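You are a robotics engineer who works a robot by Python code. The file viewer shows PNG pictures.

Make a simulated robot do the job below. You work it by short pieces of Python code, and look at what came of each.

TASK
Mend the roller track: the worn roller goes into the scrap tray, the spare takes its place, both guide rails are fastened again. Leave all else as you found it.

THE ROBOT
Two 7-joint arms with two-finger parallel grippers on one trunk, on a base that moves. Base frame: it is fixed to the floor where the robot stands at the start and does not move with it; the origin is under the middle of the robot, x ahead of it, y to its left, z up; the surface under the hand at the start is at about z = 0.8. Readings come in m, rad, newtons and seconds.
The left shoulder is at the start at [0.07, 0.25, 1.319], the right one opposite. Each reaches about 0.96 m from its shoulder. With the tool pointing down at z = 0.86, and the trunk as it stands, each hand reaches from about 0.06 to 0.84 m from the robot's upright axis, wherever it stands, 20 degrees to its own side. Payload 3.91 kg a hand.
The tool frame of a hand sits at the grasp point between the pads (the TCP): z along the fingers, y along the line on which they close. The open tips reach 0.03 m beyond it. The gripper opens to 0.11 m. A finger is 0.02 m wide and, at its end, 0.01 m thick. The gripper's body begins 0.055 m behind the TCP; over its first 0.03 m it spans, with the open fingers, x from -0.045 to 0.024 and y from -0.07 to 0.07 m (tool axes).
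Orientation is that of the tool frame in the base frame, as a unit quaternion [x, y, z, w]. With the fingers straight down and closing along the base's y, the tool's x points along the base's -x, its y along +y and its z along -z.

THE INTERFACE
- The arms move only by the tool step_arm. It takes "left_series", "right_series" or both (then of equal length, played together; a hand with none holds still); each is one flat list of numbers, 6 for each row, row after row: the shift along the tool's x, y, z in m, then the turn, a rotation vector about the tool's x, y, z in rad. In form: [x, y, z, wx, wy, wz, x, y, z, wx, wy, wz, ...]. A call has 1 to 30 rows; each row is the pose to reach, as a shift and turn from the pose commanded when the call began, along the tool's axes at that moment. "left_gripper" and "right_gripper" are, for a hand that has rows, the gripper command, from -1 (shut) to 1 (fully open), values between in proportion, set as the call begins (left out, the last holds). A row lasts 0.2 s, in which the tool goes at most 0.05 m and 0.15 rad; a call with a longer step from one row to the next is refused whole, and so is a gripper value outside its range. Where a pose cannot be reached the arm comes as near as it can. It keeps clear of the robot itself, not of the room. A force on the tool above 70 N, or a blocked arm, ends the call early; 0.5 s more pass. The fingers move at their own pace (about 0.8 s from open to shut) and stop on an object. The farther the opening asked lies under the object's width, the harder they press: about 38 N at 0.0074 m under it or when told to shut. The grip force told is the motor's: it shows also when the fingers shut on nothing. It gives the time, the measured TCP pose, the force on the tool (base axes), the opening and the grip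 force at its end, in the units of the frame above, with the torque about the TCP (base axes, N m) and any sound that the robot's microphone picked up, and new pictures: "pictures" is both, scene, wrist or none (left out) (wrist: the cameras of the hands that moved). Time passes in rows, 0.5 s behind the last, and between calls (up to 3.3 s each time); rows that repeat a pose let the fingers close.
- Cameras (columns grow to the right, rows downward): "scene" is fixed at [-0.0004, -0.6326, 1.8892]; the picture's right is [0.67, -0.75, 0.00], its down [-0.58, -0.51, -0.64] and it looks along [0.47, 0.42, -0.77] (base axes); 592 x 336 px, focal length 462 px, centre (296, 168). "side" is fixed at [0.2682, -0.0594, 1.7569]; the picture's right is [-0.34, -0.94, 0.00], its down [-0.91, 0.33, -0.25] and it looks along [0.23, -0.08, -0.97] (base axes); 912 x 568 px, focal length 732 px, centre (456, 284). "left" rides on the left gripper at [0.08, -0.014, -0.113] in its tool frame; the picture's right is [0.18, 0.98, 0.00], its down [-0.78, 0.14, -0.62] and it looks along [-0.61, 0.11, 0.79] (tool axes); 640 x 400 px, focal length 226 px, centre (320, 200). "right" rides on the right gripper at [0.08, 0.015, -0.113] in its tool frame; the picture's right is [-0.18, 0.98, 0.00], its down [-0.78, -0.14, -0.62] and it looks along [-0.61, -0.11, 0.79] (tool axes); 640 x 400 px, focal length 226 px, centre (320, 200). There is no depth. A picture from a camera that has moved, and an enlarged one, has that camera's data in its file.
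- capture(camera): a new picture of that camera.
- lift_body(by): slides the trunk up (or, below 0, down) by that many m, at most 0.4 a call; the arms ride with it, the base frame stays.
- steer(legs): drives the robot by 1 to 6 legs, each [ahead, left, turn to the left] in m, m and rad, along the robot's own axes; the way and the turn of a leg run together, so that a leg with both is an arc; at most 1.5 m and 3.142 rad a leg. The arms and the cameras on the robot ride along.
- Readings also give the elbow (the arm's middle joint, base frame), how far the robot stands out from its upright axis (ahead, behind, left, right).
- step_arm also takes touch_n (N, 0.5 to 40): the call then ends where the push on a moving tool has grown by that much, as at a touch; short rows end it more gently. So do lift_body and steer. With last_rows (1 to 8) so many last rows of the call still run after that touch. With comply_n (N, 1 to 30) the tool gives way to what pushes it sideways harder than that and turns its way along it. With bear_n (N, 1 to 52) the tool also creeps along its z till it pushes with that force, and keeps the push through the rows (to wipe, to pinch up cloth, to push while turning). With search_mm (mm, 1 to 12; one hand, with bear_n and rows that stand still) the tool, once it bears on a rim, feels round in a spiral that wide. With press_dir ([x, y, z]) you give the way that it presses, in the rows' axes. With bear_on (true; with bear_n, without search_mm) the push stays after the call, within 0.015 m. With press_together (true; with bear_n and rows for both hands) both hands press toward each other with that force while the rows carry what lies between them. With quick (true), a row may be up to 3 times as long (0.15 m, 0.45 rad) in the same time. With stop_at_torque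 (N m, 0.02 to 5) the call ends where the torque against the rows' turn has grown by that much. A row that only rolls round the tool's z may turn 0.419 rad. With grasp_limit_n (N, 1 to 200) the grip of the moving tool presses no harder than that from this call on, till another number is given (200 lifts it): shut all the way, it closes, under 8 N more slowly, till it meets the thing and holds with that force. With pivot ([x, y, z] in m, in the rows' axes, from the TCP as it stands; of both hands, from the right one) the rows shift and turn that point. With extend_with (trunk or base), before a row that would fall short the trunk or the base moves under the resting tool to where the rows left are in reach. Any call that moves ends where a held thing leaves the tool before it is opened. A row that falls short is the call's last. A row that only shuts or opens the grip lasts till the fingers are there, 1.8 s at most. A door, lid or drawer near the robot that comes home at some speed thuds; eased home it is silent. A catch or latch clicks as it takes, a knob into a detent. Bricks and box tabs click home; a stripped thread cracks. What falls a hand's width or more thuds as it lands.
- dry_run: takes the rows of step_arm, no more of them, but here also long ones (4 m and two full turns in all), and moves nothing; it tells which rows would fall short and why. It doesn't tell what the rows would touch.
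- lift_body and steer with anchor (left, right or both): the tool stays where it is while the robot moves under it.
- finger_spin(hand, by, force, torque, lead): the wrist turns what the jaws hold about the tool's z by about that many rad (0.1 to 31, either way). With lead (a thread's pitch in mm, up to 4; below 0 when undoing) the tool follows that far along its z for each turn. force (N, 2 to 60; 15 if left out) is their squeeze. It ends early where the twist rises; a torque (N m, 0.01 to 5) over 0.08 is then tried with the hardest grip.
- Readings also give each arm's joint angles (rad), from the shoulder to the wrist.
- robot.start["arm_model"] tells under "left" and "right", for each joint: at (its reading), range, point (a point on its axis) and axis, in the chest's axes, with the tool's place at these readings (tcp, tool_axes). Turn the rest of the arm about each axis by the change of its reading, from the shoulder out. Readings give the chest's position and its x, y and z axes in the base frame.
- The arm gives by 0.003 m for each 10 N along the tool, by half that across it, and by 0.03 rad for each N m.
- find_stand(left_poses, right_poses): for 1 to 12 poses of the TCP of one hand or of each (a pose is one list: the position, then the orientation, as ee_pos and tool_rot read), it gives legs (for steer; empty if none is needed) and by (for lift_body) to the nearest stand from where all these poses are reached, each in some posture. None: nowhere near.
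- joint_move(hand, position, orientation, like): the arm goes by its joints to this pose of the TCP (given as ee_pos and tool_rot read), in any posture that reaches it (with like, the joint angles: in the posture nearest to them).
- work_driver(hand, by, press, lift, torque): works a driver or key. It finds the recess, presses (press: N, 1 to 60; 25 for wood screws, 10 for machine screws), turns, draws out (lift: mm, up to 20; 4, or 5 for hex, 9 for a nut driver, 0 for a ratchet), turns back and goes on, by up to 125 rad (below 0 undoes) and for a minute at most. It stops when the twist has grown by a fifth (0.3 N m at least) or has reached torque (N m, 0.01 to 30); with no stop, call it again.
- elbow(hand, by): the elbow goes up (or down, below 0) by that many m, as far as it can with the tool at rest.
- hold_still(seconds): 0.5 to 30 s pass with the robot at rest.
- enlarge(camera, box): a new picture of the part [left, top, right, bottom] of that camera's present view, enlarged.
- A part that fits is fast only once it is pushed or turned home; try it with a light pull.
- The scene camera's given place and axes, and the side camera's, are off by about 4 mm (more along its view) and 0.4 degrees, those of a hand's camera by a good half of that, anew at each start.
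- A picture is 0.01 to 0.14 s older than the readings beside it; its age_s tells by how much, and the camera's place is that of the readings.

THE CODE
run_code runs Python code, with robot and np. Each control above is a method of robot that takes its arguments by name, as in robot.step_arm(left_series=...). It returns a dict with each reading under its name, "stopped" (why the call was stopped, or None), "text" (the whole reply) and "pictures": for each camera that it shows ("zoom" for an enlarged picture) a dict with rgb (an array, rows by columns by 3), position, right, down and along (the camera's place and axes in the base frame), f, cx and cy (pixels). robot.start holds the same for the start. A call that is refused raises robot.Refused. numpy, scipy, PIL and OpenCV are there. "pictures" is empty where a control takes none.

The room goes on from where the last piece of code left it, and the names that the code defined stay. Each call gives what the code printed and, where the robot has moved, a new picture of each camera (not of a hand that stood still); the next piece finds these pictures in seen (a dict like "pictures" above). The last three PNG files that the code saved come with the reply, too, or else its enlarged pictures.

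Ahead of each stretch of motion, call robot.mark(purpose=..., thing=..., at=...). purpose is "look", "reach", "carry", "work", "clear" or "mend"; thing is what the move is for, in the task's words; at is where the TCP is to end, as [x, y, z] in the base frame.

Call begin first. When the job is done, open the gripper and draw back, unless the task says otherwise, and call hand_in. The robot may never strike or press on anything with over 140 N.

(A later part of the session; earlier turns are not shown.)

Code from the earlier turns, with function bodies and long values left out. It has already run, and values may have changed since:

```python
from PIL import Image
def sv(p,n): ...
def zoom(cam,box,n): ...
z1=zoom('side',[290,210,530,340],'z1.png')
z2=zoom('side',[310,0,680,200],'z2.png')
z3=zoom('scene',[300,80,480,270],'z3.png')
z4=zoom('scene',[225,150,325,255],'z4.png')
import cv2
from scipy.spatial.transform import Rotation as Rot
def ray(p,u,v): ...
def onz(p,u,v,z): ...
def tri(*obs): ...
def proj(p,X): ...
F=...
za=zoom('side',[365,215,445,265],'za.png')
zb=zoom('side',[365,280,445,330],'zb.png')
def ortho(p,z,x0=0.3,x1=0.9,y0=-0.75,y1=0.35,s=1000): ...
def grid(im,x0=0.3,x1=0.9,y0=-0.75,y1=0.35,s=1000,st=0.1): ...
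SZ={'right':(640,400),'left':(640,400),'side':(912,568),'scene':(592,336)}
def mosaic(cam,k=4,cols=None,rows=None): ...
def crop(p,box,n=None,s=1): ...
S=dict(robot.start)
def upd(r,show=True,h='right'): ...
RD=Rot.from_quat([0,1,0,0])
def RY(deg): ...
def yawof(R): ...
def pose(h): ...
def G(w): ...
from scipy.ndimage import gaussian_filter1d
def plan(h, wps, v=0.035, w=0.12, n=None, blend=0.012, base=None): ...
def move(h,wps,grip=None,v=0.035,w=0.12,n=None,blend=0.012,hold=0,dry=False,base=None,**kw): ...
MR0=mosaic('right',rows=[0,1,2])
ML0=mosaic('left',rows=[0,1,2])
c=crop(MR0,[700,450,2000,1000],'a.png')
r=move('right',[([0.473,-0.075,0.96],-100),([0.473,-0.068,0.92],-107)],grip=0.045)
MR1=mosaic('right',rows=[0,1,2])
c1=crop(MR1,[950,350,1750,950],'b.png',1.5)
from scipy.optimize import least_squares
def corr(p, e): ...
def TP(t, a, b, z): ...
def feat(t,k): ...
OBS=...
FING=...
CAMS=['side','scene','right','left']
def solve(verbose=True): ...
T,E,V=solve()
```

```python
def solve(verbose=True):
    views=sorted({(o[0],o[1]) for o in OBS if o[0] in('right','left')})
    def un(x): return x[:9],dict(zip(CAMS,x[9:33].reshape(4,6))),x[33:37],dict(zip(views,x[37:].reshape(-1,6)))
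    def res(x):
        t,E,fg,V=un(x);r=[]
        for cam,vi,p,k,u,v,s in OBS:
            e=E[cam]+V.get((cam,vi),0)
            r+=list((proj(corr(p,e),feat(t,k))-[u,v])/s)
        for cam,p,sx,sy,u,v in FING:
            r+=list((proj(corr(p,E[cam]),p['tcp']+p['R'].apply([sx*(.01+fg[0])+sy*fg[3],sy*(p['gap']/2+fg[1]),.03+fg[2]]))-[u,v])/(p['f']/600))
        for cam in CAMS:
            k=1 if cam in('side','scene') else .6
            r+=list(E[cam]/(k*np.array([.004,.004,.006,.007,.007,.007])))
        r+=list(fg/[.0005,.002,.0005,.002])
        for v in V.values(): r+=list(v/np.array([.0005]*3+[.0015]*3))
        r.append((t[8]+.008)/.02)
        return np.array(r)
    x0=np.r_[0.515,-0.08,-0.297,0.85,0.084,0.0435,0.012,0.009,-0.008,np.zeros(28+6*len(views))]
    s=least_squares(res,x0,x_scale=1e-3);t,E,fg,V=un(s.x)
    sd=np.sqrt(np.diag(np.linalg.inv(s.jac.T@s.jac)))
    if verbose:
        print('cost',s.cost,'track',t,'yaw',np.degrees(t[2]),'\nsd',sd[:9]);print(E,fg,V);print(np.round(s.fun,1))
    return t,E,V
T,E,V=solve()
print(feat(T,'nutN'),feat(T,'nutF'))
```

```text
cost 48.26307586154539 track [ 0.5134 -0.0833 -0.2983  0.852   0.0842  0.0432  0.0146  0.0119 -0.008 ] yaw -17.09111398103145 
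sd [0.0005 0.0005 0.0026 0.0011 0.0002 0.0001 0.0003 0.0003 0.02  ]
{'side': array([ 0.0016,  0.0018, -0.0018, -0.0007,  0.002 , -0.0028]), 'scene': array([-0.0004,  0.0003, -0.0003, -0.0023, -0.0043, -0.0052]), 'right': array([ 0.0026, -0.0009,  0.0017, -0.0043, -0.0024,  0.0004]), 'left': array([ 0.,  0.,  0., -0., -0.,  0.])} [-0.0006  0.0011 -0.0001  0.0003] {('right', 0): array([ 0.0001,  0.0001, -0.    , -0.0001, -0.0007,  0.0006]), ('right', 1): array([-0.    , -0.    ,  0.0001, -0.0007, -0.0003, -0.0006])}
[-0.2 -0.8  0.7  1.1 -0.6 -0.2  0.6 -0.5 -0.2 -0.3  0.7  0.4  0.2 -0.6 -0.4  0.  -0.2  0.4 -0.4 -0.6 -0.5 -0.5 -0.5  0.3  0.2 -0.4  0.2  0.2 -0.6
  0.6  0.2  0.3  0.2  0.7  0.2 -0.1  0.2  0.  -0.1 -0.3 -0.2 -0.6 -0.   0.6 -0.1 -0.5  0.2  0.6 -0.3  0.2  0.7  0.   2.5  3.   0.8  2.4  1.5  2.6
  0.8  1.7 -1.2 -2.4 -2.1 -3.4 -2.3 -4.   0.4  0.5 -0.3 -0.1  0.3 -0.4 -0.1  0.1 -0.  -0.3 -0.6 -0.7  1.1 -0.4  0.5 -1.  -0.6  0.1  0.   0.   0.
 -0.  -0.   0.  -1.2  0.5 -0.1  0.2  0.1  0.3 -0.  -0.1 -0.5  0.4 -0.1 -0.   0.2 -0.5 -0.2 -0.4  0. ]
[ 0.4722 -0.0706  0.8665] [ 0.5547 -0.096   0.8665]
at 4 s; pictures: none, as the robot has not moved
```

```python
for p in (MR0,MR1):
    A=np.stack([p['right'],p['down'],p['along']],1)
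    print(p['position'],p['R'].inv().apply(p['position']-p['tcp']));print(p['R'].inv().as_matrix()@A)
q=robot.capture(camera='right');print(q.keys(),q['text']);print({k:v for k,v in q['pictures']['right'].items() if k!='rgb'})
print({k:v for k,v in seen['right'].items() if k!='rgb'})
```

```text
[ 0.3934 -0.3177  1.1415] [ 0.0805  0.0147 -0.1133]
[[-0.1779 -0.7752 -0.6063]
 [ 0.984  -0.1407 -0.1088]
 [-0.001  -0.616   0.7878]]
[0.5089 0.0049 1.0344] [ 0.0797  0.0159 -0.1147]
[[-0.1775 -0.774  -0.6078]
 [ 0.9841 -0.1385 -0.1112]
 [ 0.0019 -0.6178  0.7863]]
dict_keys(['stopped', 'text', 'taken', 'pictures']) taken
{'position': array([0.5089, 0.0049, 1.0344]), 'right': array([ 0.8918, -0.4524, -0.001 ]), 'down': array([-0.3557, -0.7025,  0.6164]), 'along': array([-0.2796, -0.5494, -0.7874]), 'f': 226.0, 'cx': 320.0, 'cy': 200.0, 'age_s': 0.111}
{'position': array([0.5089, 0.0049, 1.0344]), 'right': array([ 0.8918, -0.4524, -0.001 ]), 'down': array([-0.3557, -0.7025,  0.6164]), 'along': array([-0.2796, -0.5494, -0.7874]), 'f': 226.0, 'cx': 320.0, 'cy': 200.0, 'age_s': 0.111}
at 4 s; pictures: none, as the robot has not moved
```

```python
def camR(p): return Rot.from_matrix(np.stack([p['right'],p['down'],p['along']],1))
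MNT={h:(p['R'].inv().apply(p['position']-p['tcp']),p['R'].inv()*camR(p)) for h,p in(('right',MR0),('left',ML0))}
print(MNT)
def tcp_from(p,h):
    R=camR(p)*MNT[h][1].inv();return p['position']-R.apply(MNT[h][0]),R
a,R=tcp_from(MR1,'right');print(a,yawof(R),R.as_matrix()[:,2])
pl=robot.capture(camera='left')['pictures']['left'];a,R=tcp_from(pl,'left');print(a,yawof(R),R.as_matrix()[:,2])
a,R=tcp_from(ML0,'left');print(a,yawof(R),R.as_matrix()[:,2])
```

```text
{'right': (array([ 0.0805,  0.0147, -0.1133]), Rotation.from_matrix(array([[-0.1779, -0.7751, -0.6063],
                            [ 0.9841, -0.1407, -0.1088],
                            [-0.001 , -0.6159,  0.7878]]))), 'left': (array([ 0.0806, -0.0146, -0.1131]), Rotation.from_matrix(array([[ 0.179 , -0.7754, -0.6055],
                            [ 0.9839,  0.1412,  0.1099],
                            [ 0.0003, -0.6154,  0.7882]])))}
[ 0.4715 -0.068   0.9211] -106.65262835636705 [-0.002   0.0003 -1.    ]
[0.7057 0.117  1.0075] 0.00029778476964381227 [-0.001   0.0025 -1.    ]
[0.7058 0.1166 1.0076] -0.0 [ 0.     0.002 -1.   ]
at 4 s; pictures: none, as the robot has not moved
```

```python
c1['tcp'],c1['R']=tcp_from(c1,'right')
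T,E,V=solve()
print(feat(T,'nutN'),feat(T,'nutF'))
print(onz(corr(c1,E['right']),491.5,397,T[3]+T[6]))
```

```text
cost 9.133581141384123 track [ 0.5137 -0.0838 -0.2993  0.8527  0.084   0.0431  0.0146  0.0119 -0.008 ] yaw -17.150540388437086 
sd [0.0005 0.0005 0.0026 0.0011 0.0002 0.0001 0.0003 0.0003 0.02  ]
{'side': array([ 0.0015,  0.0015,  0.    , -0.0004,  0.0022, -0.0018]), 'scene': array([-0.0005,  0.0001,  0.0011, -0.0024, -0.0039, -0.0046]), 'right': array([ 0.0031, -0.0003,  0.0019, -0.0042, -0.0037,  0.001 ]), 'left': array([ 0., -0., -0., -0., -0.,  0.])} [-0.0004  0.001  -0.      0.0001] {('right', 0): array([ 0.    , -0.    , -0.0001,  0.0003, -0.0005,  0.0003]), ('right', 1): array([ 0.0001, -0.    ,  0.    , -0.0007,  0.0001, -0.0005])}
[-0.2 -0.8  0.7  1.1 -0.7 -0.2  0.6 -0.6 -0.2 -0.3  0.7  0.3  0.  -0.7 -0.4 -0.  -0.   0.4 -0.4 -0.6 -0.5 -0.4 -0.5  0.2  0.2 -0.3  0.2  0.3 -0.5
  0.6  0.2  0.3  0.2  0.7  0.2 -0.1  0.2  0.  -0.1 -0.4 -0.2 -0.6 -0.   0.5 -0.1 -0.5  0.3  0.5 -0.2  0.2  0.7  0.1  0.7 -0.3 -0.4  0.2  0.2  0.2
 -0.3  0.4  0.1 -0.  -0.4  0.1  0.1 -0.5  0.4  0.4  0.  -0.1  0.3 -0.3 -0.1  0.   0.2 -0.3 -0.6 -0.7  1.3 -0.1  0.5 -1.  -0.9  0.2  0.  -0.  -0.
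 -0.  -0.   0.  -0.9  0.5 -0.1  0.1  0.  -0.  -0.2  0.2 -0.4  0.2  0.2 -0.1  0.  -0.4  0.1 -0.4  0. ]
[ 0.4725 -0.0711  0.8673] [ 0.5548 -0.0965  0.8673]
[ 0.4725 -0.071   0.8673]
at 4 s; pictures: none, as the robot has not moved
```

```python
def cpose(h):
    return tcp_from(robot.capture(camera=h)['pictures'][h],h)
def rpose(h): return np.array(S[h+'_ee_pos'],float),Rot.from_quat(S[h+'_tool_rot'])
pose=cpose
def look(h='right',box=(240,110,400,210),n='a.png'):
    p=robot.enlarge(camera=h,box=list(box))['pictures']['zoom'];p=dict(p)
    p['tcp'],p['R']=tcp_from(p,h);p['gap']=S[h+'_finger_gap']
    if n: sv(p,n)
    print('cam-tcp',p['tcp'],'yaw %.2f'%yawof(p['R']),p['R'].as_matrix()[:2,2])
    return p
def C(p,h='right'): return corr(p,E[h])
r=move('right',[([0.4725,-0.0711,0.905],-107.15),([0.4725,-0.0711,0.8855],-107.15)],v=0.012,grip=0.04,blend=0.004)
l1=look(box=(236,120,396,220))
MR2=mosaic('right',rows=[0,1,2],cols=[1,2]);c2=crop(MR2,[900,0,1920,1100],'b.png')
```

```text
right t 6.3 pos [0.4727, -0.0702, 0.8866] yaw -107.50 z [0.0044 0.0008] F [0.4, 0.5, 0.1] T [0.04, -0.02, 0.0] gap 0.0399 gf 0.1 q [0.757, 0.463, -1.241, 1.841, -2.286, 1.662, -0.045] stopped None
cam-tcp [ 0.4713 -0.07    0.886 ] yaw -107.48 [ 0.0027 -0.0001]
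at 6 s; pictures: scene, right, side, a.png, b.png
```

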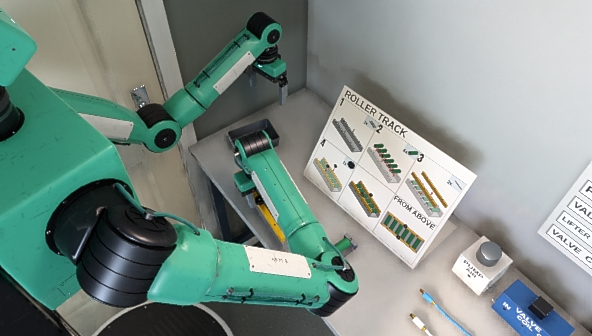

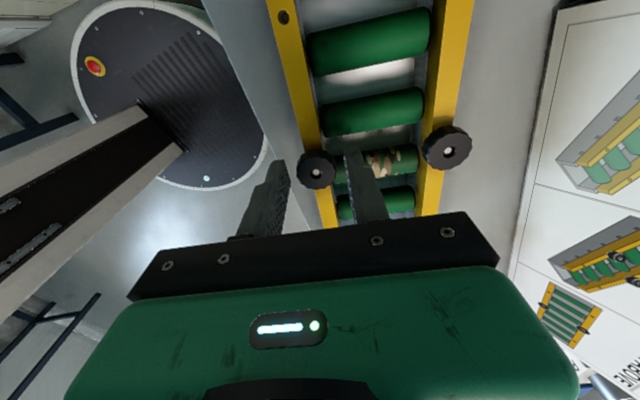

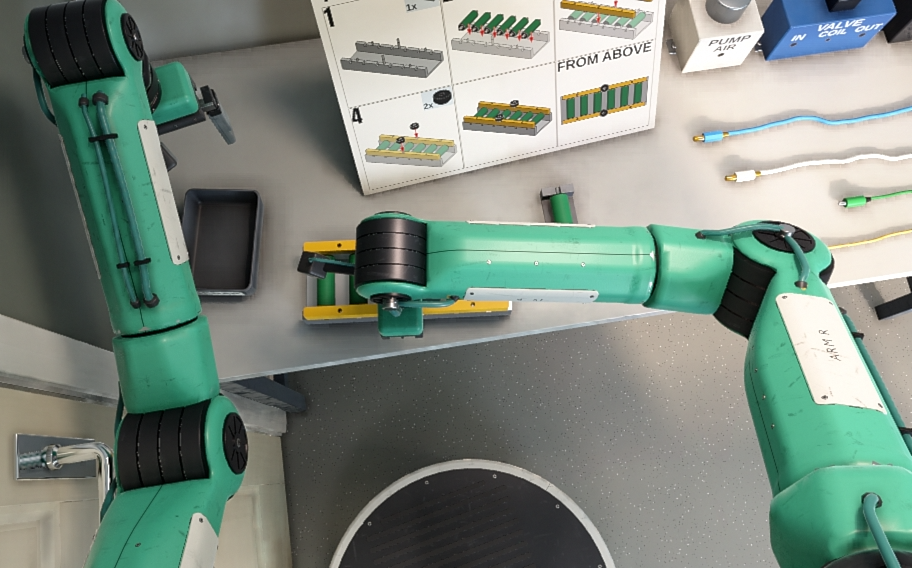

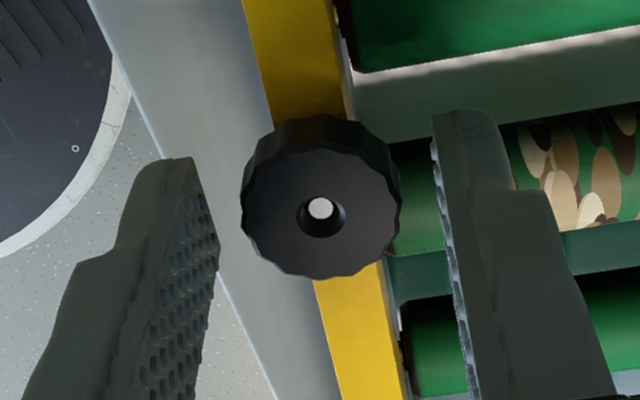

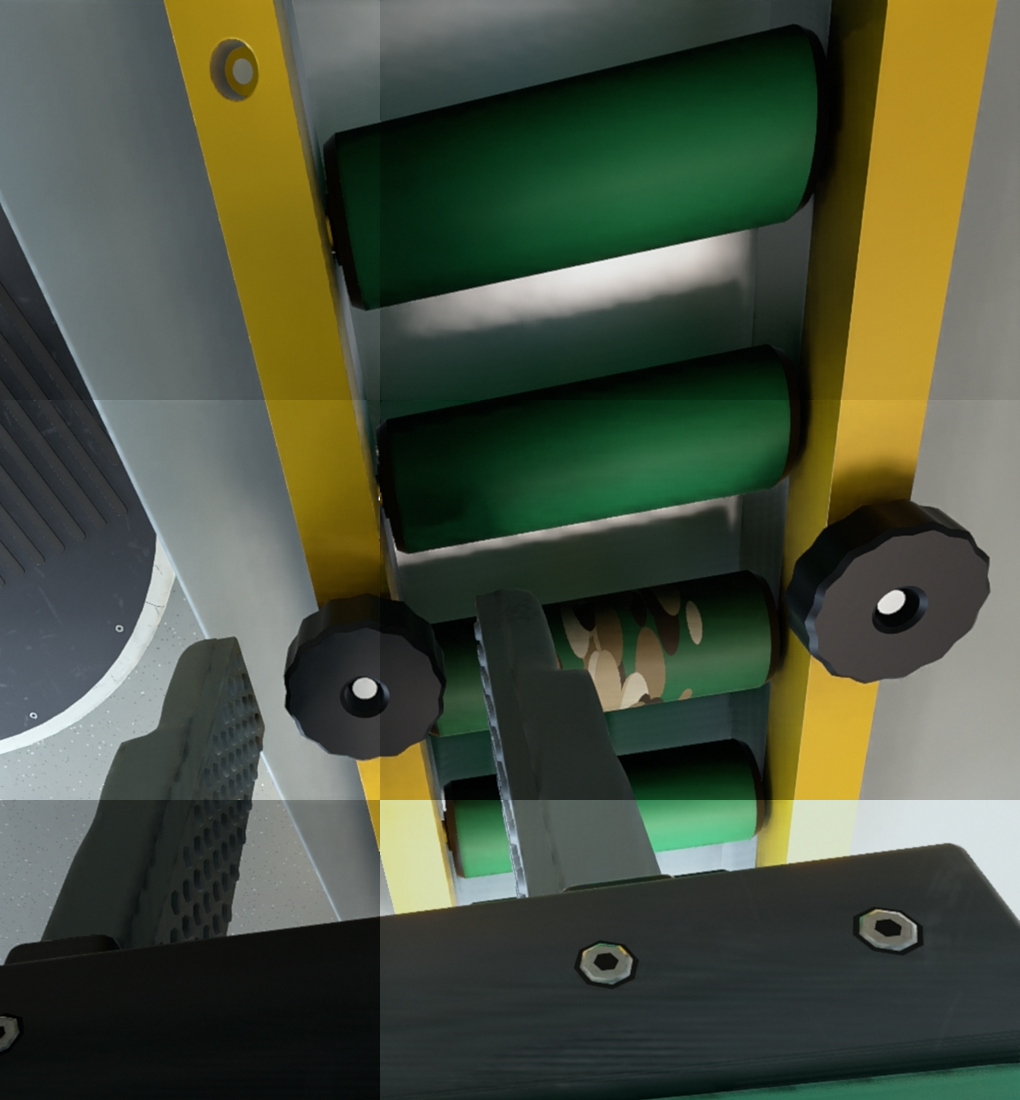

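```python
OBS+=[('right',2,l1,'nutN',321,216,1.2),('right',2,l1,'studN',320.7,208.3,.8),('right',2,c2,'nutF',899,607,1.2),('right',2,c2,'studF',891.5,602,.8),('right',2,c2,'hNL',234.3,69.3,1)]
FING+=[('right',l1,1,-1,191.5,156.5),('right',l1,-1,-1,220.5,246),('right',l1,1,1,431,116)]
T,E,V=solve()
def intool(p,X): return p['R'].inv().apply(np.array(X)-p['tcp'])
x=onz(C(l1),321,216,T[3]+T[6]);print(x,intool(l1,x))
x=onz(C(l1),320.7,208.3,T[3]+T[7]);print(x,intool(l1,x))
print('nut dia',np.linalg.norm(onz(C(l1),240,212,T[3]+.011)-onz(C(l1),402,200,T[3]+.011)))
print('rail w',np.linalg.norm(onz(C(c2),186,85,T[3])-onz(C(c2),286,58,T[3])),'hole',np.linalg.norm(onz(C(c2),210,72,T[3])-onz(C(c2),259,67,T[3])))
```

```text
cost 12.291886602118531 track [ 0.5133 -0.0833 -0.299   0.8524  0.0841  0.0431  0.0146  0.0121 -0.008 ] yaw -17.129244522568303 
sd [0.0004 0.0004 0.0024 0.0009 0.0002 0.0001 0.0003 0.0003 0.02  ]
{'side': array([ 0.0014,  0.0017, -0.0011, -0.0008,  0.0021, -0.0022]), 'scene': array([-0.0005,  0.0002,  0.0004, -0.0023, -0.0043, -0.0047]), 'right': array([ 0.0031, -0.0001,  0.0017, -0.0034, -0.0035,  0.0007]), 'left': array([-0., -0., -0., -0.,  0., -0.])} [-0.0004  0.0011 -0.      0.0001] {('right', 0): array([ 0.    , -0.0001, -0.0001,  0.0005, -0.0004,  0.0001]), ('right', 1): array([-0.0003, -0.0003, -0.    , -0.0003, -0.0005, -0.0008]), ('right', 2): array([ 0.0006,  0.0002,  0.    , -0.0003,  0.0008,  0.0003])}
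[-0.2 -0.8  0.6  1.  -0.7 -0.2  0.7 -0.6 -0.2 -0.2  0.7  0.4  0.  -0.8 -0.4  0.  -0.1  0.4 -0.5 -0.6 -0.4 -0.4 -0.5  0.2  0.2 -0.3  0.2  0.3 -0.4
  0.7  0.2  0.4  0.2  0.7  0.2 -0.3  0.1 -0.1 -0.2 -0.7 -0.4 -0.8 -0.2  0.7  0.  -0.4  0.3  0.5 -0.2  0.3  0.6  0.1 -0.1 -0.1  0.4  0.  -0.3  1.2
  0.2 -0.7 -0.   0.   0.8 -0.4 -0.4  0.   0.1  0.3 -0.4  0.4  0.1 -0.1 -0.5 -0.   0.2 -0.5  0.3  0.2 -0.3  0.4 -0.  -0.1  0.4  0.4 -0.2 -0.1  0.3
 -0.3 -0.1  0.1  0.1 -0.3 -0.6 -0.7  1.3 -0.1  0.5 -0.8 -0.8  0.2 -0.  -0.  -0.  -0.   0.  -0.  -0.9  0.5 -0.1  0.1  0.1 -0.2 -0.3  0.3 -0.3  0.1
 -0.7 -0.6 -0.1 -0.2 -0.3 -0.5  1.1  0.5  0.1 -0.2  0.5  0.2  0. ]
[ 0.4717 -0.07    0.8669] [0.0001 0.0003 0.019 ]
[ 0.4716 -0.0699  0.8645] [0.0001 0.0003 0.0215]
nut dia 0.028038634435619485
rail w 0.013069374588924817 hole 0.0062059391264306036
at 6 s; pictures: none, as the robot has not moved
```

```python
robot.mark(purpose='work',thing='thumb nut of the near guide rail',at=[0.4715,-0.07,0.897])
r=upd(robot.step_arm(right_series=[0]*6,right_gripper=-1,grasp_limit_n=30))
r=upd(robot.step_arm(right_series=[0,0,0,0,0,-.05,0,0,0,0,0,-.1,0,0,0,0,0,-.15]))
print(r['text'][:200])
l2=look(box=(160,0,480,200))
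```

```text
right t 7.0 pos [0.472, -0.0706, 0.8856] yaw -107.50 z [0.0016 0.0012] F [-0.8, -1.4, -0.3] T [0.02, -0.06, -0.01] gap 0.0258 gf 28.7 q [0.757, 0.464, -1.241, 1.84, -2.286, 1.658, -0.047] stopped None
right t 8.0 pos [0.472, -0.0706, 0.8856] yaw -99.01 z [ 0.0028 -0.0002] F [-1.8, -1.2, 0.4] T [-0.04, -0.01, -0.09] gap 0.0258 gf 29.0 q [0.782, 0.471, -1.272, 1.84, -2.267, 1.639, -0.18] stopped None
clock: 8.0
left_ee_pos: [0.7056, 0.1169, 1.0075]
left_tool_rot: [0.0, 1.0, 0.001, 0.0]
left_contact_force: [-0.4, 0.4, -0.3]
left_ft_torque: [0.0, -0.03, 0.0]
left_finger_gap: 0.1101
left_grasp_force:
cam-tcp [ 0.473  -0.0714  0.885 ] yaw -98.92 [0.0007 0.0013]
at 8 s; pictures: scene, right, side, a.png
```

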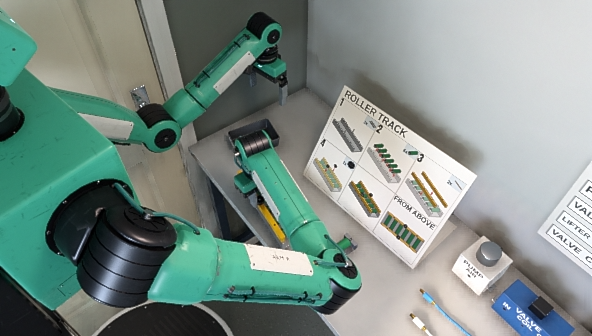

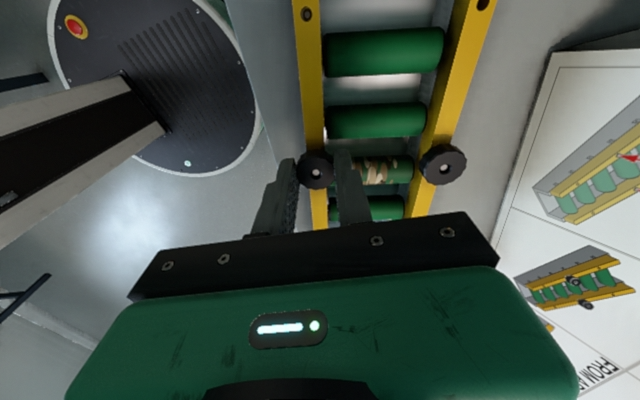

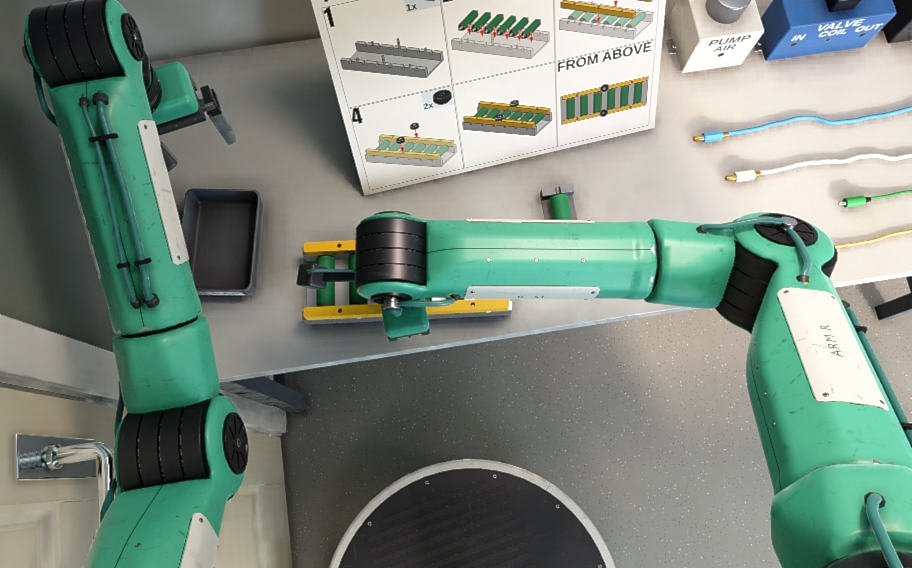

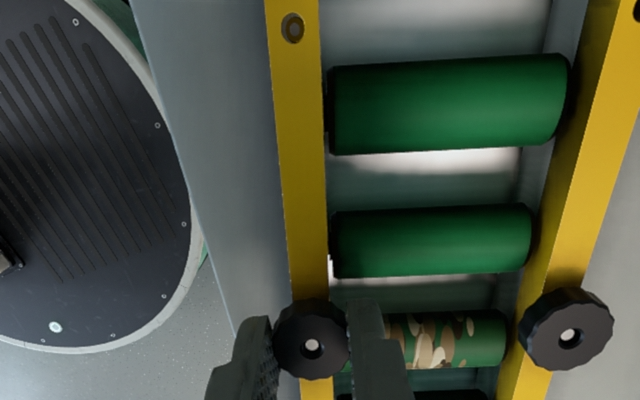

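```python
r=upd(robot.finger_spin(hand='right',by=-12.5,force=20,lead=-1.0))
print(r['text'])
l3=look(box=(236,120,396,220))
l3b=look(box=(160,0,480,200),n='b.png')
```

```text
right t 37.5 pos [0.4733, -0.0711, 0.8876] yaw -101.86 z [ 0.0097 -0.0024] F [0.6, 0.1, 0.1] T [0.02, -0.02, -0.01] gap 0.0414 gf 0.1 q [0.918, 0.496, -1.435, 1.847, -2.185, 1.545, -0.042] stopped None
clock: 37.5
left_ee_pos: [0.7056, 0.1168, 1.0076]
left_tool_rot: [0.0, 1.0, 0.001, 0.0]
left_contact_force: [-0.4, 0.2, -1.0]
left_mean force: [0.15, 0.01, 0.37]
left_ft_torque: [0.0, 0.02, 0.03]
left_finger_gap: 0.1101
left_grasp_force: 0.1
left_joint angles: [0.791, -0.192, -0.082, 1.216, -0.086, -2.019, 0.157]
left_elbow: [0.3615, 0.1725, 1.057]
right_ee_pos: [0.4733, -0.0711, 0.8876]
right_tool_rot: [0.776, 0.63, 0.003, 0.004]
right_contact_force: [0.6, 0.1, 0.1]
right_mean force: [-0.47, 0.36, -1.51]
right_ft_torque: [0.02, -0.02, -0.01]
right_finger_gap: 0.0414
right_grasp_force: 0.1
right_joint angles: [0.918, 0.496, -1.435, 1.847, -2.185, 1.545, -0.042]
right_elbow: [0.3572, -0.4201, 1.103]
trunk travel left (down, up): [-0.754, 0.186]
robot x, y, heading: [0.0027, 0.0045, 0.003]
stands out: [0.754, 0.29, 0.319, 0.493]
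chest position: [0.0056, 0.0002, 1.3191]
chest axes: [[1.0, -0.0001, -0.0041], [0.0001, 1.0, 0.0005], [0.0041, -0.0005, 1.0]]
fingers rolled: -12.497
strokes: 6
cam-tcp [ 0.473 -0.07   0.888] yaw -102.01 [ 0.0111 -0.0025]
cam-tcp [ 0.473 -0.07   0.888] yaw -102.01 [ 0.0111 -0.0025]
at 38 s; pictures: scene, right, side, a.png, b.png
```

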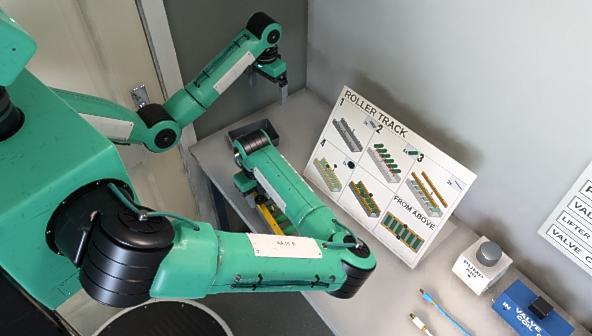

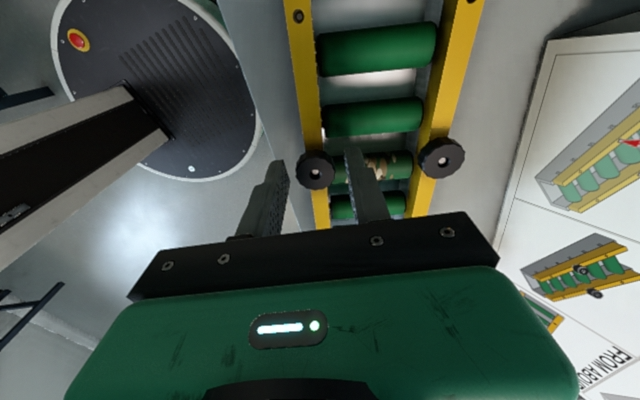

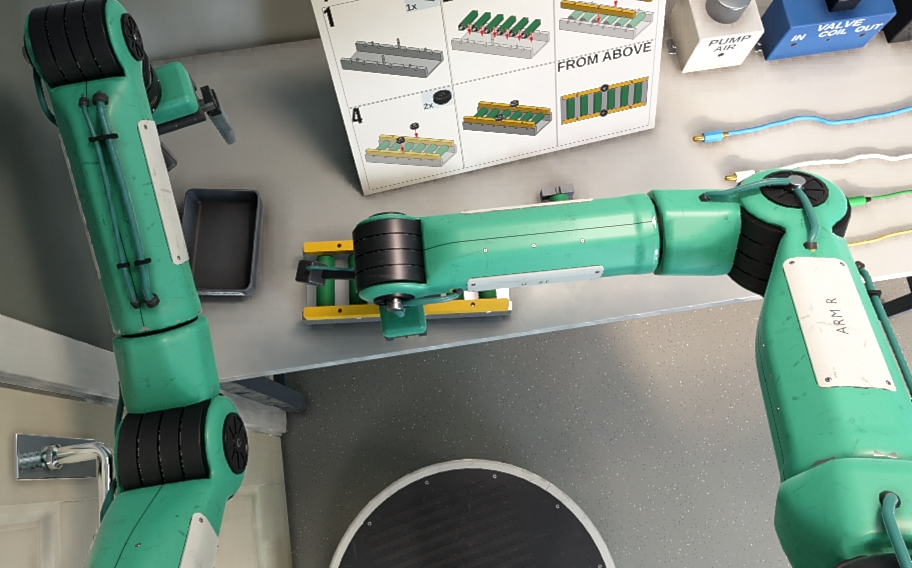

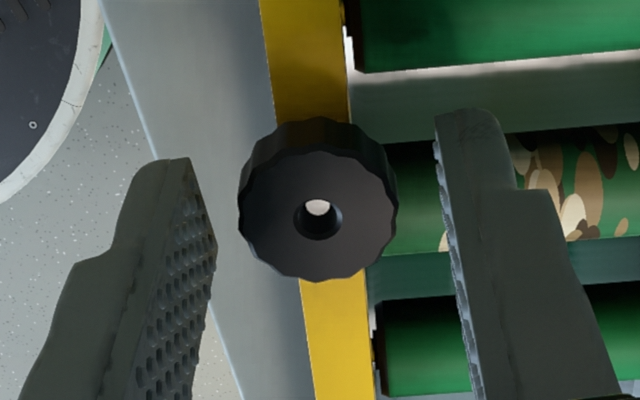

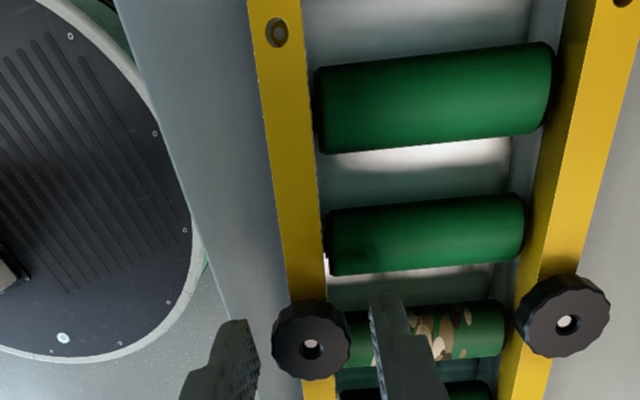

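```python
def tail(r): 
    t=r['text'];print(t[t.find('chest axes'):].split('\n',1)[-1]); 
    if not t.startswith('clock'): print(t[:t.find('clock')])
r=upd(robot.finger_spin(hand='right',by=-31,force=15,lead=-1.0));tail(r)
l3=look(box=(236,120,396,220))
```

```text
right t 59.6 pos [0.4727, -0.0703, 0.8935] yaw 58.57 z [-0.0027  0.0008] F [0.4, -0.4, 0.2] T [0.0, -0.03, 0.02] gap 0.026 gf 13.6 q [1.292, 0.473, -1.873, 1.854, -1.95, 1.243, -2.681] stopped it has come off its thread and is still held
fingers rolled: -9.076
strokes: 4
stopped: it has come off its thread and is still held
cam-tcp [ 0.473  -0.0706  0.8948] yaw 58.42 [-0.0048  0.0006]
at 60 s; pictures: scene, right, side, a.png
```

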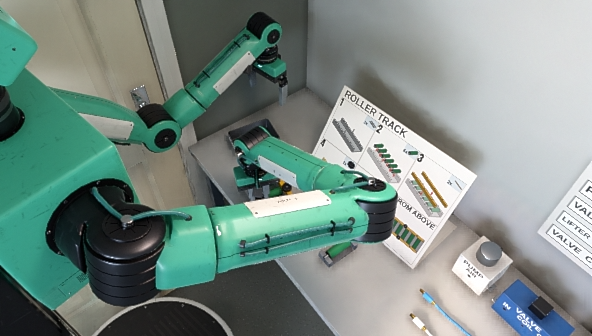

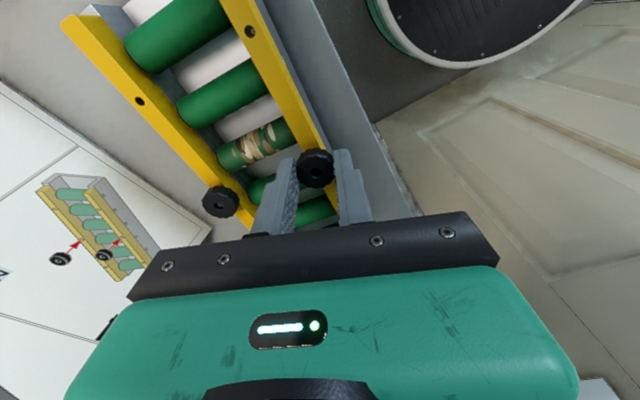

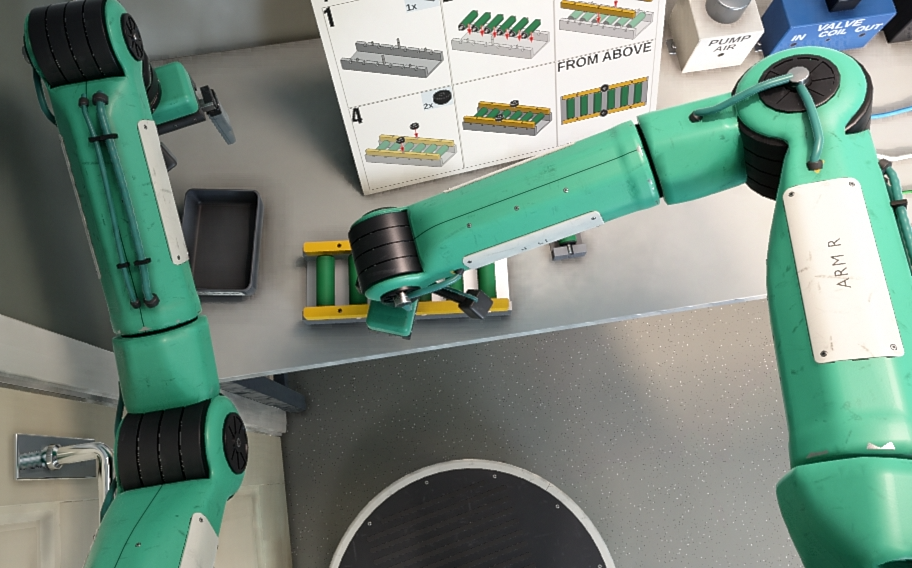

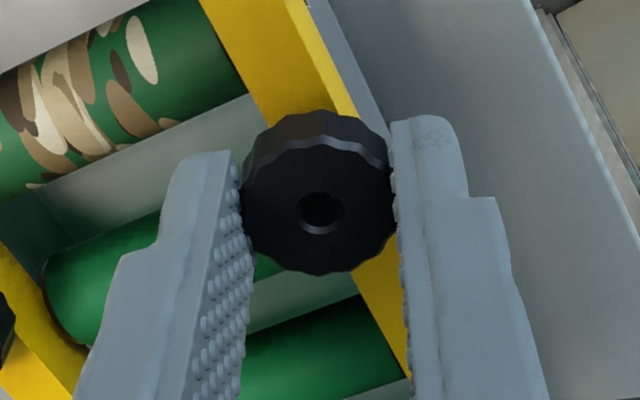

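```python
print(S['right_elbow'])
MR3=mosaic('right',rows=[0,1,2],cols=[0,1,2]);c3=crop(MR3,[200,0,1500,950],'b.png')
for k in('hNR','hFR','nutF'): print(k,proj(C(c3),feat(T,k)))
sc=corr(z3,E['scene']);
BL=onz(corr(z2,E['side']),133,483,0.796);BR=onz(C(c),298,316,0.796);print(BL,BR)
u=(BR-BL)/np.linalg.norm(BR-BL)
for uv,B in(((216,10),BL),((449,168),BR)):
    o,d=ray(sc,*uv);print(o+d*((B-o)@u)/(d@u))
```

```text
[0.4181, -0.414, 1.2128]
hNR [805.1484 127.006 ]
hFR [363.0068 406.3955]
nutF [679.5732 826.8661]
[ 0.6558 -0.0672  0.796 ] [ 0.6164 -0.4909  0.796 ]
[ 0.8056 -0.0811  1.0599]
[ 0.7382 -0.5022  1.0883]
at 60 s; pictures: b.png
```

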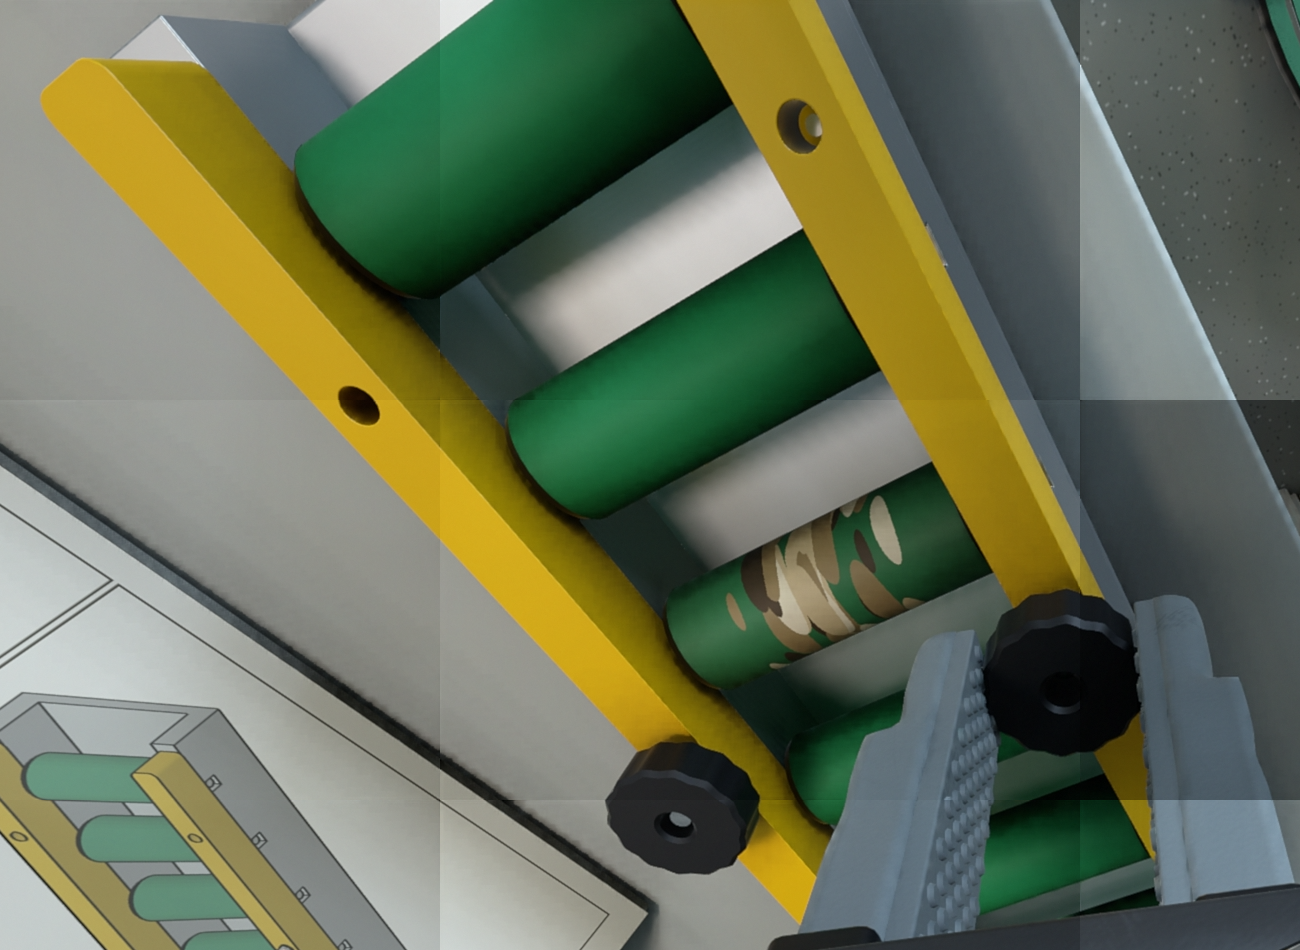

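```python
OBS+=[('right',3,c3,'hNR',799.5,126,1),('right',3,c3,'hFR',359,405.5,1),('right',3,c3,'nutF',676,824,1.2)]
T,E,V=solve(False);print(T,np.degrees(T[2]),E['right'])
robot.mark(purpose='carry',thing='thumb nut of the near guide rail',at=[0.55,-0.40,0.831])
p,R=pose('right')
r=move('right',[(p+[0,0,0.03],None),([0.54,-0.385,0.89],-15),([0.55,-0.40,0.844],-17)],blend=0.006)
r=move('right',[([0.55,-0.40,0.822],-17)],v=0.003,touch_n=2.5);tail(r)
l4=look(box=(236,120,396,220))
```

```text
[ 0.5135 -0.0835 -0.2989  0.8522  0.0841  0.0431  0.0145  0.012  -0.008 ] -17.127367475619142 [ 0.0032 -0.0002  0.0019 -0.0041 -0.004   0.0006]
right t 63.2 pos [0.5518, -0.3997, 0.844] yaw -17.02 z [0.0043 0.0014] F [0.0, -0.4, -0.7] T [0.03, -0.03, -0.01] gap 0.0256 gf 28.9 q [1.176, 1.004, -1.77, 1.573, -1.82, 1.042, -2.185] stopped None
right t 64.9 pos [0.5489, -0.3997, 0.8341] yaw -17.02 z [0.0043 0.0014] F [-0.2, -0.2, 1.4] T [0.0, -0.04, 0.0] gap 0.0256 gf 28.7 q [1.161, 0.997, -1.772, 1.559, -1.826, 1.025, -2.187] stopped stopped in row 6 (right hand): the force on the tool changed by as much as was asked; the commanded pose now lies on the row's line, as far along as the tool got
stopped in row 6 (right hand): the force on the tool changed by as much as was asked; the commanded pose now lies on the row's line, as far along as the tool got
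cam-tcp [ 0.5497 -0.3998  0.8349] yaw -16.98 [0.0046 0.0003]
at 65 s; pictures: scene, right, side, a.png
```

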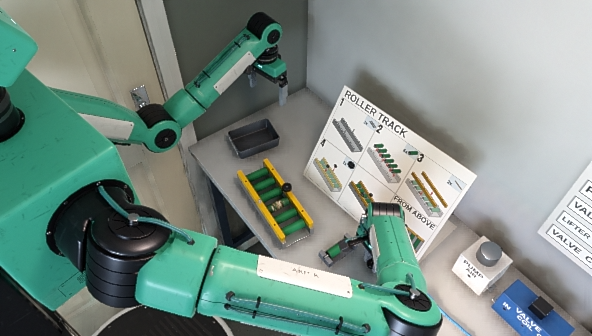

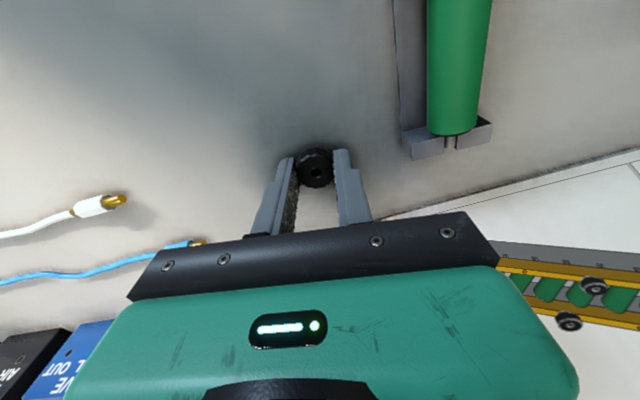

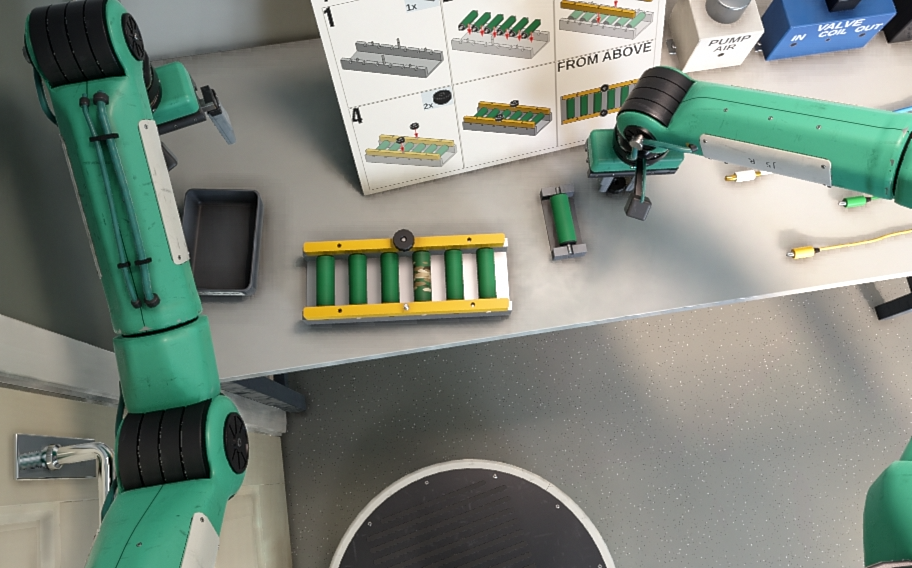

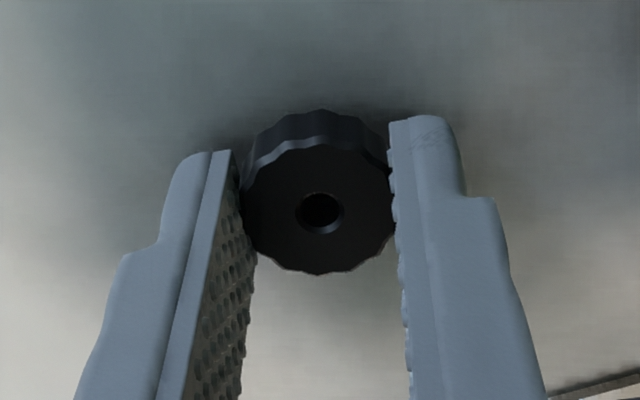

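```python
MR4=mosaic('right',rows=[0,1],cols=[1,2,3]);MS1=mosaic('side',rows=[1,2],cols=[0,1,2])
def pose(h):
    a,A=cpose(h);b,B=rpose(h)
    return (a+b)/2,Rot.concatenate([A,B]).mean()
NUT1=pose('right');print(NUT1[0])
robot.mark(purpose='clear',thing='thumb nut of the near guide rail',at=[0.55,-0.40,0.87])
r=upd(robot.step_arm(right_series=[0]*6,right_gripper=G(0.042)))
nf=feat(T,'nutF')
robot.mark(purpose='reach',thing='thumb nut of the far guide rail',at=[nf[0],nf[1],0.8855])
r=move('right',[(NUT1[0]+[0,0,0.04],None),([0.545,-0.35,0.92],-30),([nf[0],nf[1]-.01,0.925],-105),([nf[0],nf[1],0.905],-107)],blend=0.008)
l5=look(box=(236,120,396,220));print(proj(C(l5),nf))
```

```text
[ 0.5493 -0.3998  0.8345]
right t 65.6 pos [0.5486, -0.4, 0.8351] yaw -17.02 z [0.0043 0.0014] F [0.9, -0.8, 0.4] T [0.01, -0.03, 0.0] gap 0.0419 gf 0.0 q [1.161, 0.998, -1.772, 1.562, -1.826, 1.026, -2.187] stopped None
right t 69.4 pos [0.5558, -0.0963, 0.9059] yaw -106.83 z [-0.0056  0.0008] F [0.0, 0.0, -0.1] T [-0.02, 0.02, -0.03] gap 0.0419 gf 0.1 q [1.171, 0.501, -1.611, 1.651, -1.943, 1.375, -0.08] stopped None
cam-tcp [ 0.5546 -0.0959  0.9048] yaw -106.87 [-0.0057  0.0006]
[322.8351 162.8692]
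at 69 s; pictures: scene, right, side, a.png
```

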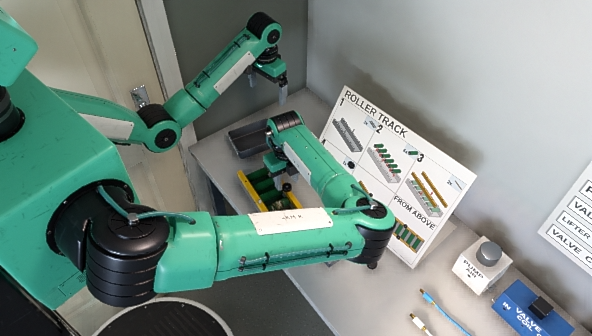

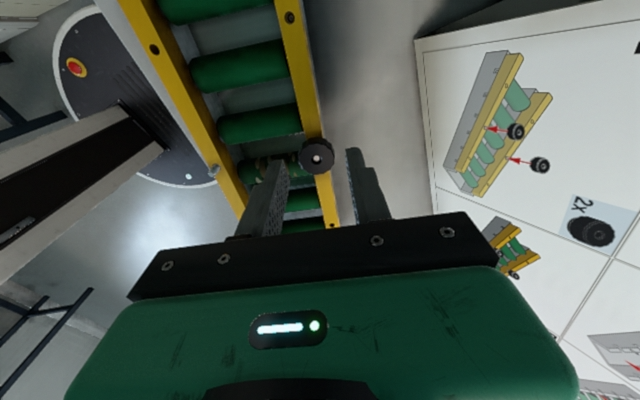

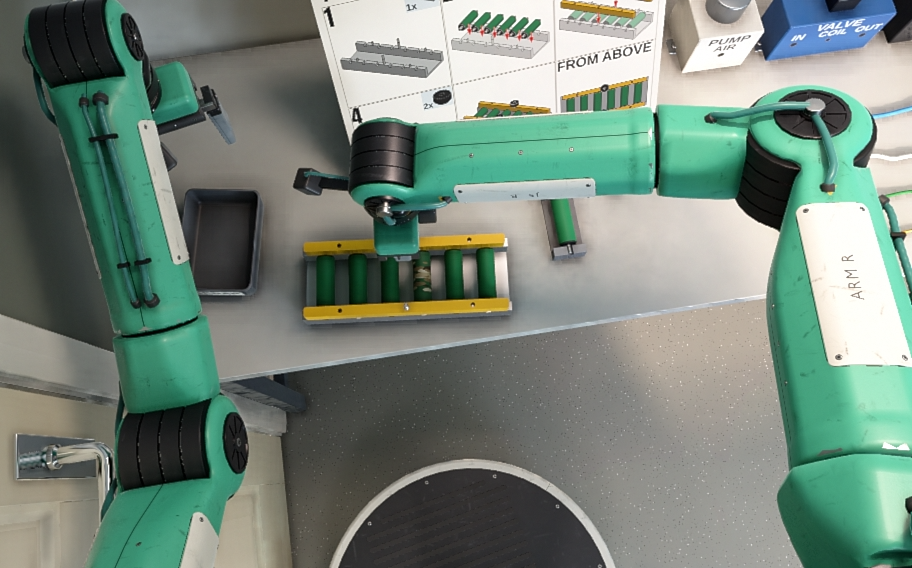

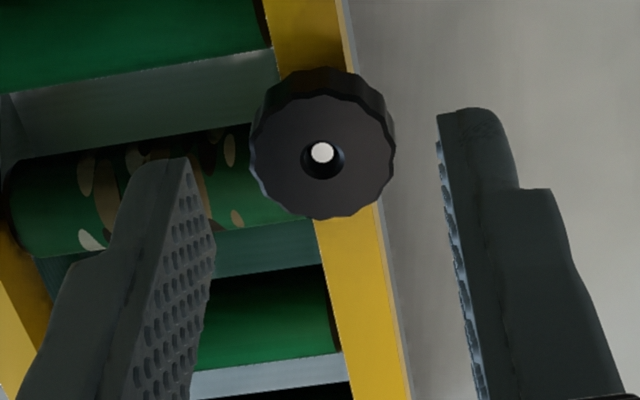

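```python
x=onz(C(l5),322.7,152.5,T[3]+T[7]);print(x)
r=move('right',[([x[0],x[1],0.8852],-107)],v=0.012,grip=0.038,base=(l5['tcp'],l5['R']))
l6=look(box=(236,120,396,220),n='b.png')
def blob(p,u,v,rad=25,bright=True):
    g=p['rgb'].astype(float).mean(2);u0,v0=int(u),int(v);w=g[v0-rad:v0+rad,u0-rad:u0+rad]
    m=w>(w.max()+np.median(w))/2 if bright else w<(w.min()+np.median(w))/2
    n,lab,st,ce=cv2.connectedComponentsWithStats(m.astype(np.uint8));i=1+np.argmax(st[1:,4])
    return ce[i]+[u0-rad+.5,v0-rad+.5],st[i,4]
uv,a=blob(l6,321,208);d=intool(l6,onz(C(l6),*uv,T[3]+T[7]));print(uv,a,d)
if np.linalg.norm(d[:2])<0.0012:
    robot.mark(purpose='work',thing='thumb nut of the far guide rail',at=[nf[0],nf[1],0.894])
    r=upd(robot.finger_spin(hand='right',by=-31,force=25,lead=-1.0));tail(r)
    l7=look(box=(236,120,396,220))
```

```text
[ 0.555  -0.0954  0.8643]
right t 70.6 pos [0.5562, -0.0952, 0.8852] yaw -106.93 z [0.0032 0.0024] F [-0.6, 1.1, 0.3] T [0.0, 0.01, 0.03] gap 0.0379 gf 0.2 q [1.145, 0.492, -1.625, 1.625, -1.974, 1.344, -0.086] stopped None
cam-tcp [ 0.5548 -0.0948  0.8852] yaw -106.97 [0.0018 0.0027]
[317.5186 215.3032] 376 [-0.0008 -0.0004  0.0209]
right t 115.9 pos [0.555, -0.0969, 0.8924] yaw 43.79 z [0.0022 0.0052] F [-0.1, -0.4, 0.3] T [0.0, -0.01, 0.0] gap 0.026 gf 22.7 q [1.288, 0.485, -1.803, 1.642, -1.868, 1.229, -2.667] stopped it has come off its thread and is still held
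fingers rolled: -21.468
strokes: 8
stopped: it has come off its thread and is still held
cam-tcp [ 0.5557 -0.0961  0.8946] yaw 43.68 [0.0029 0.005 ]
at 116 s; pictures: scene, right, side, b.png, a.png
```

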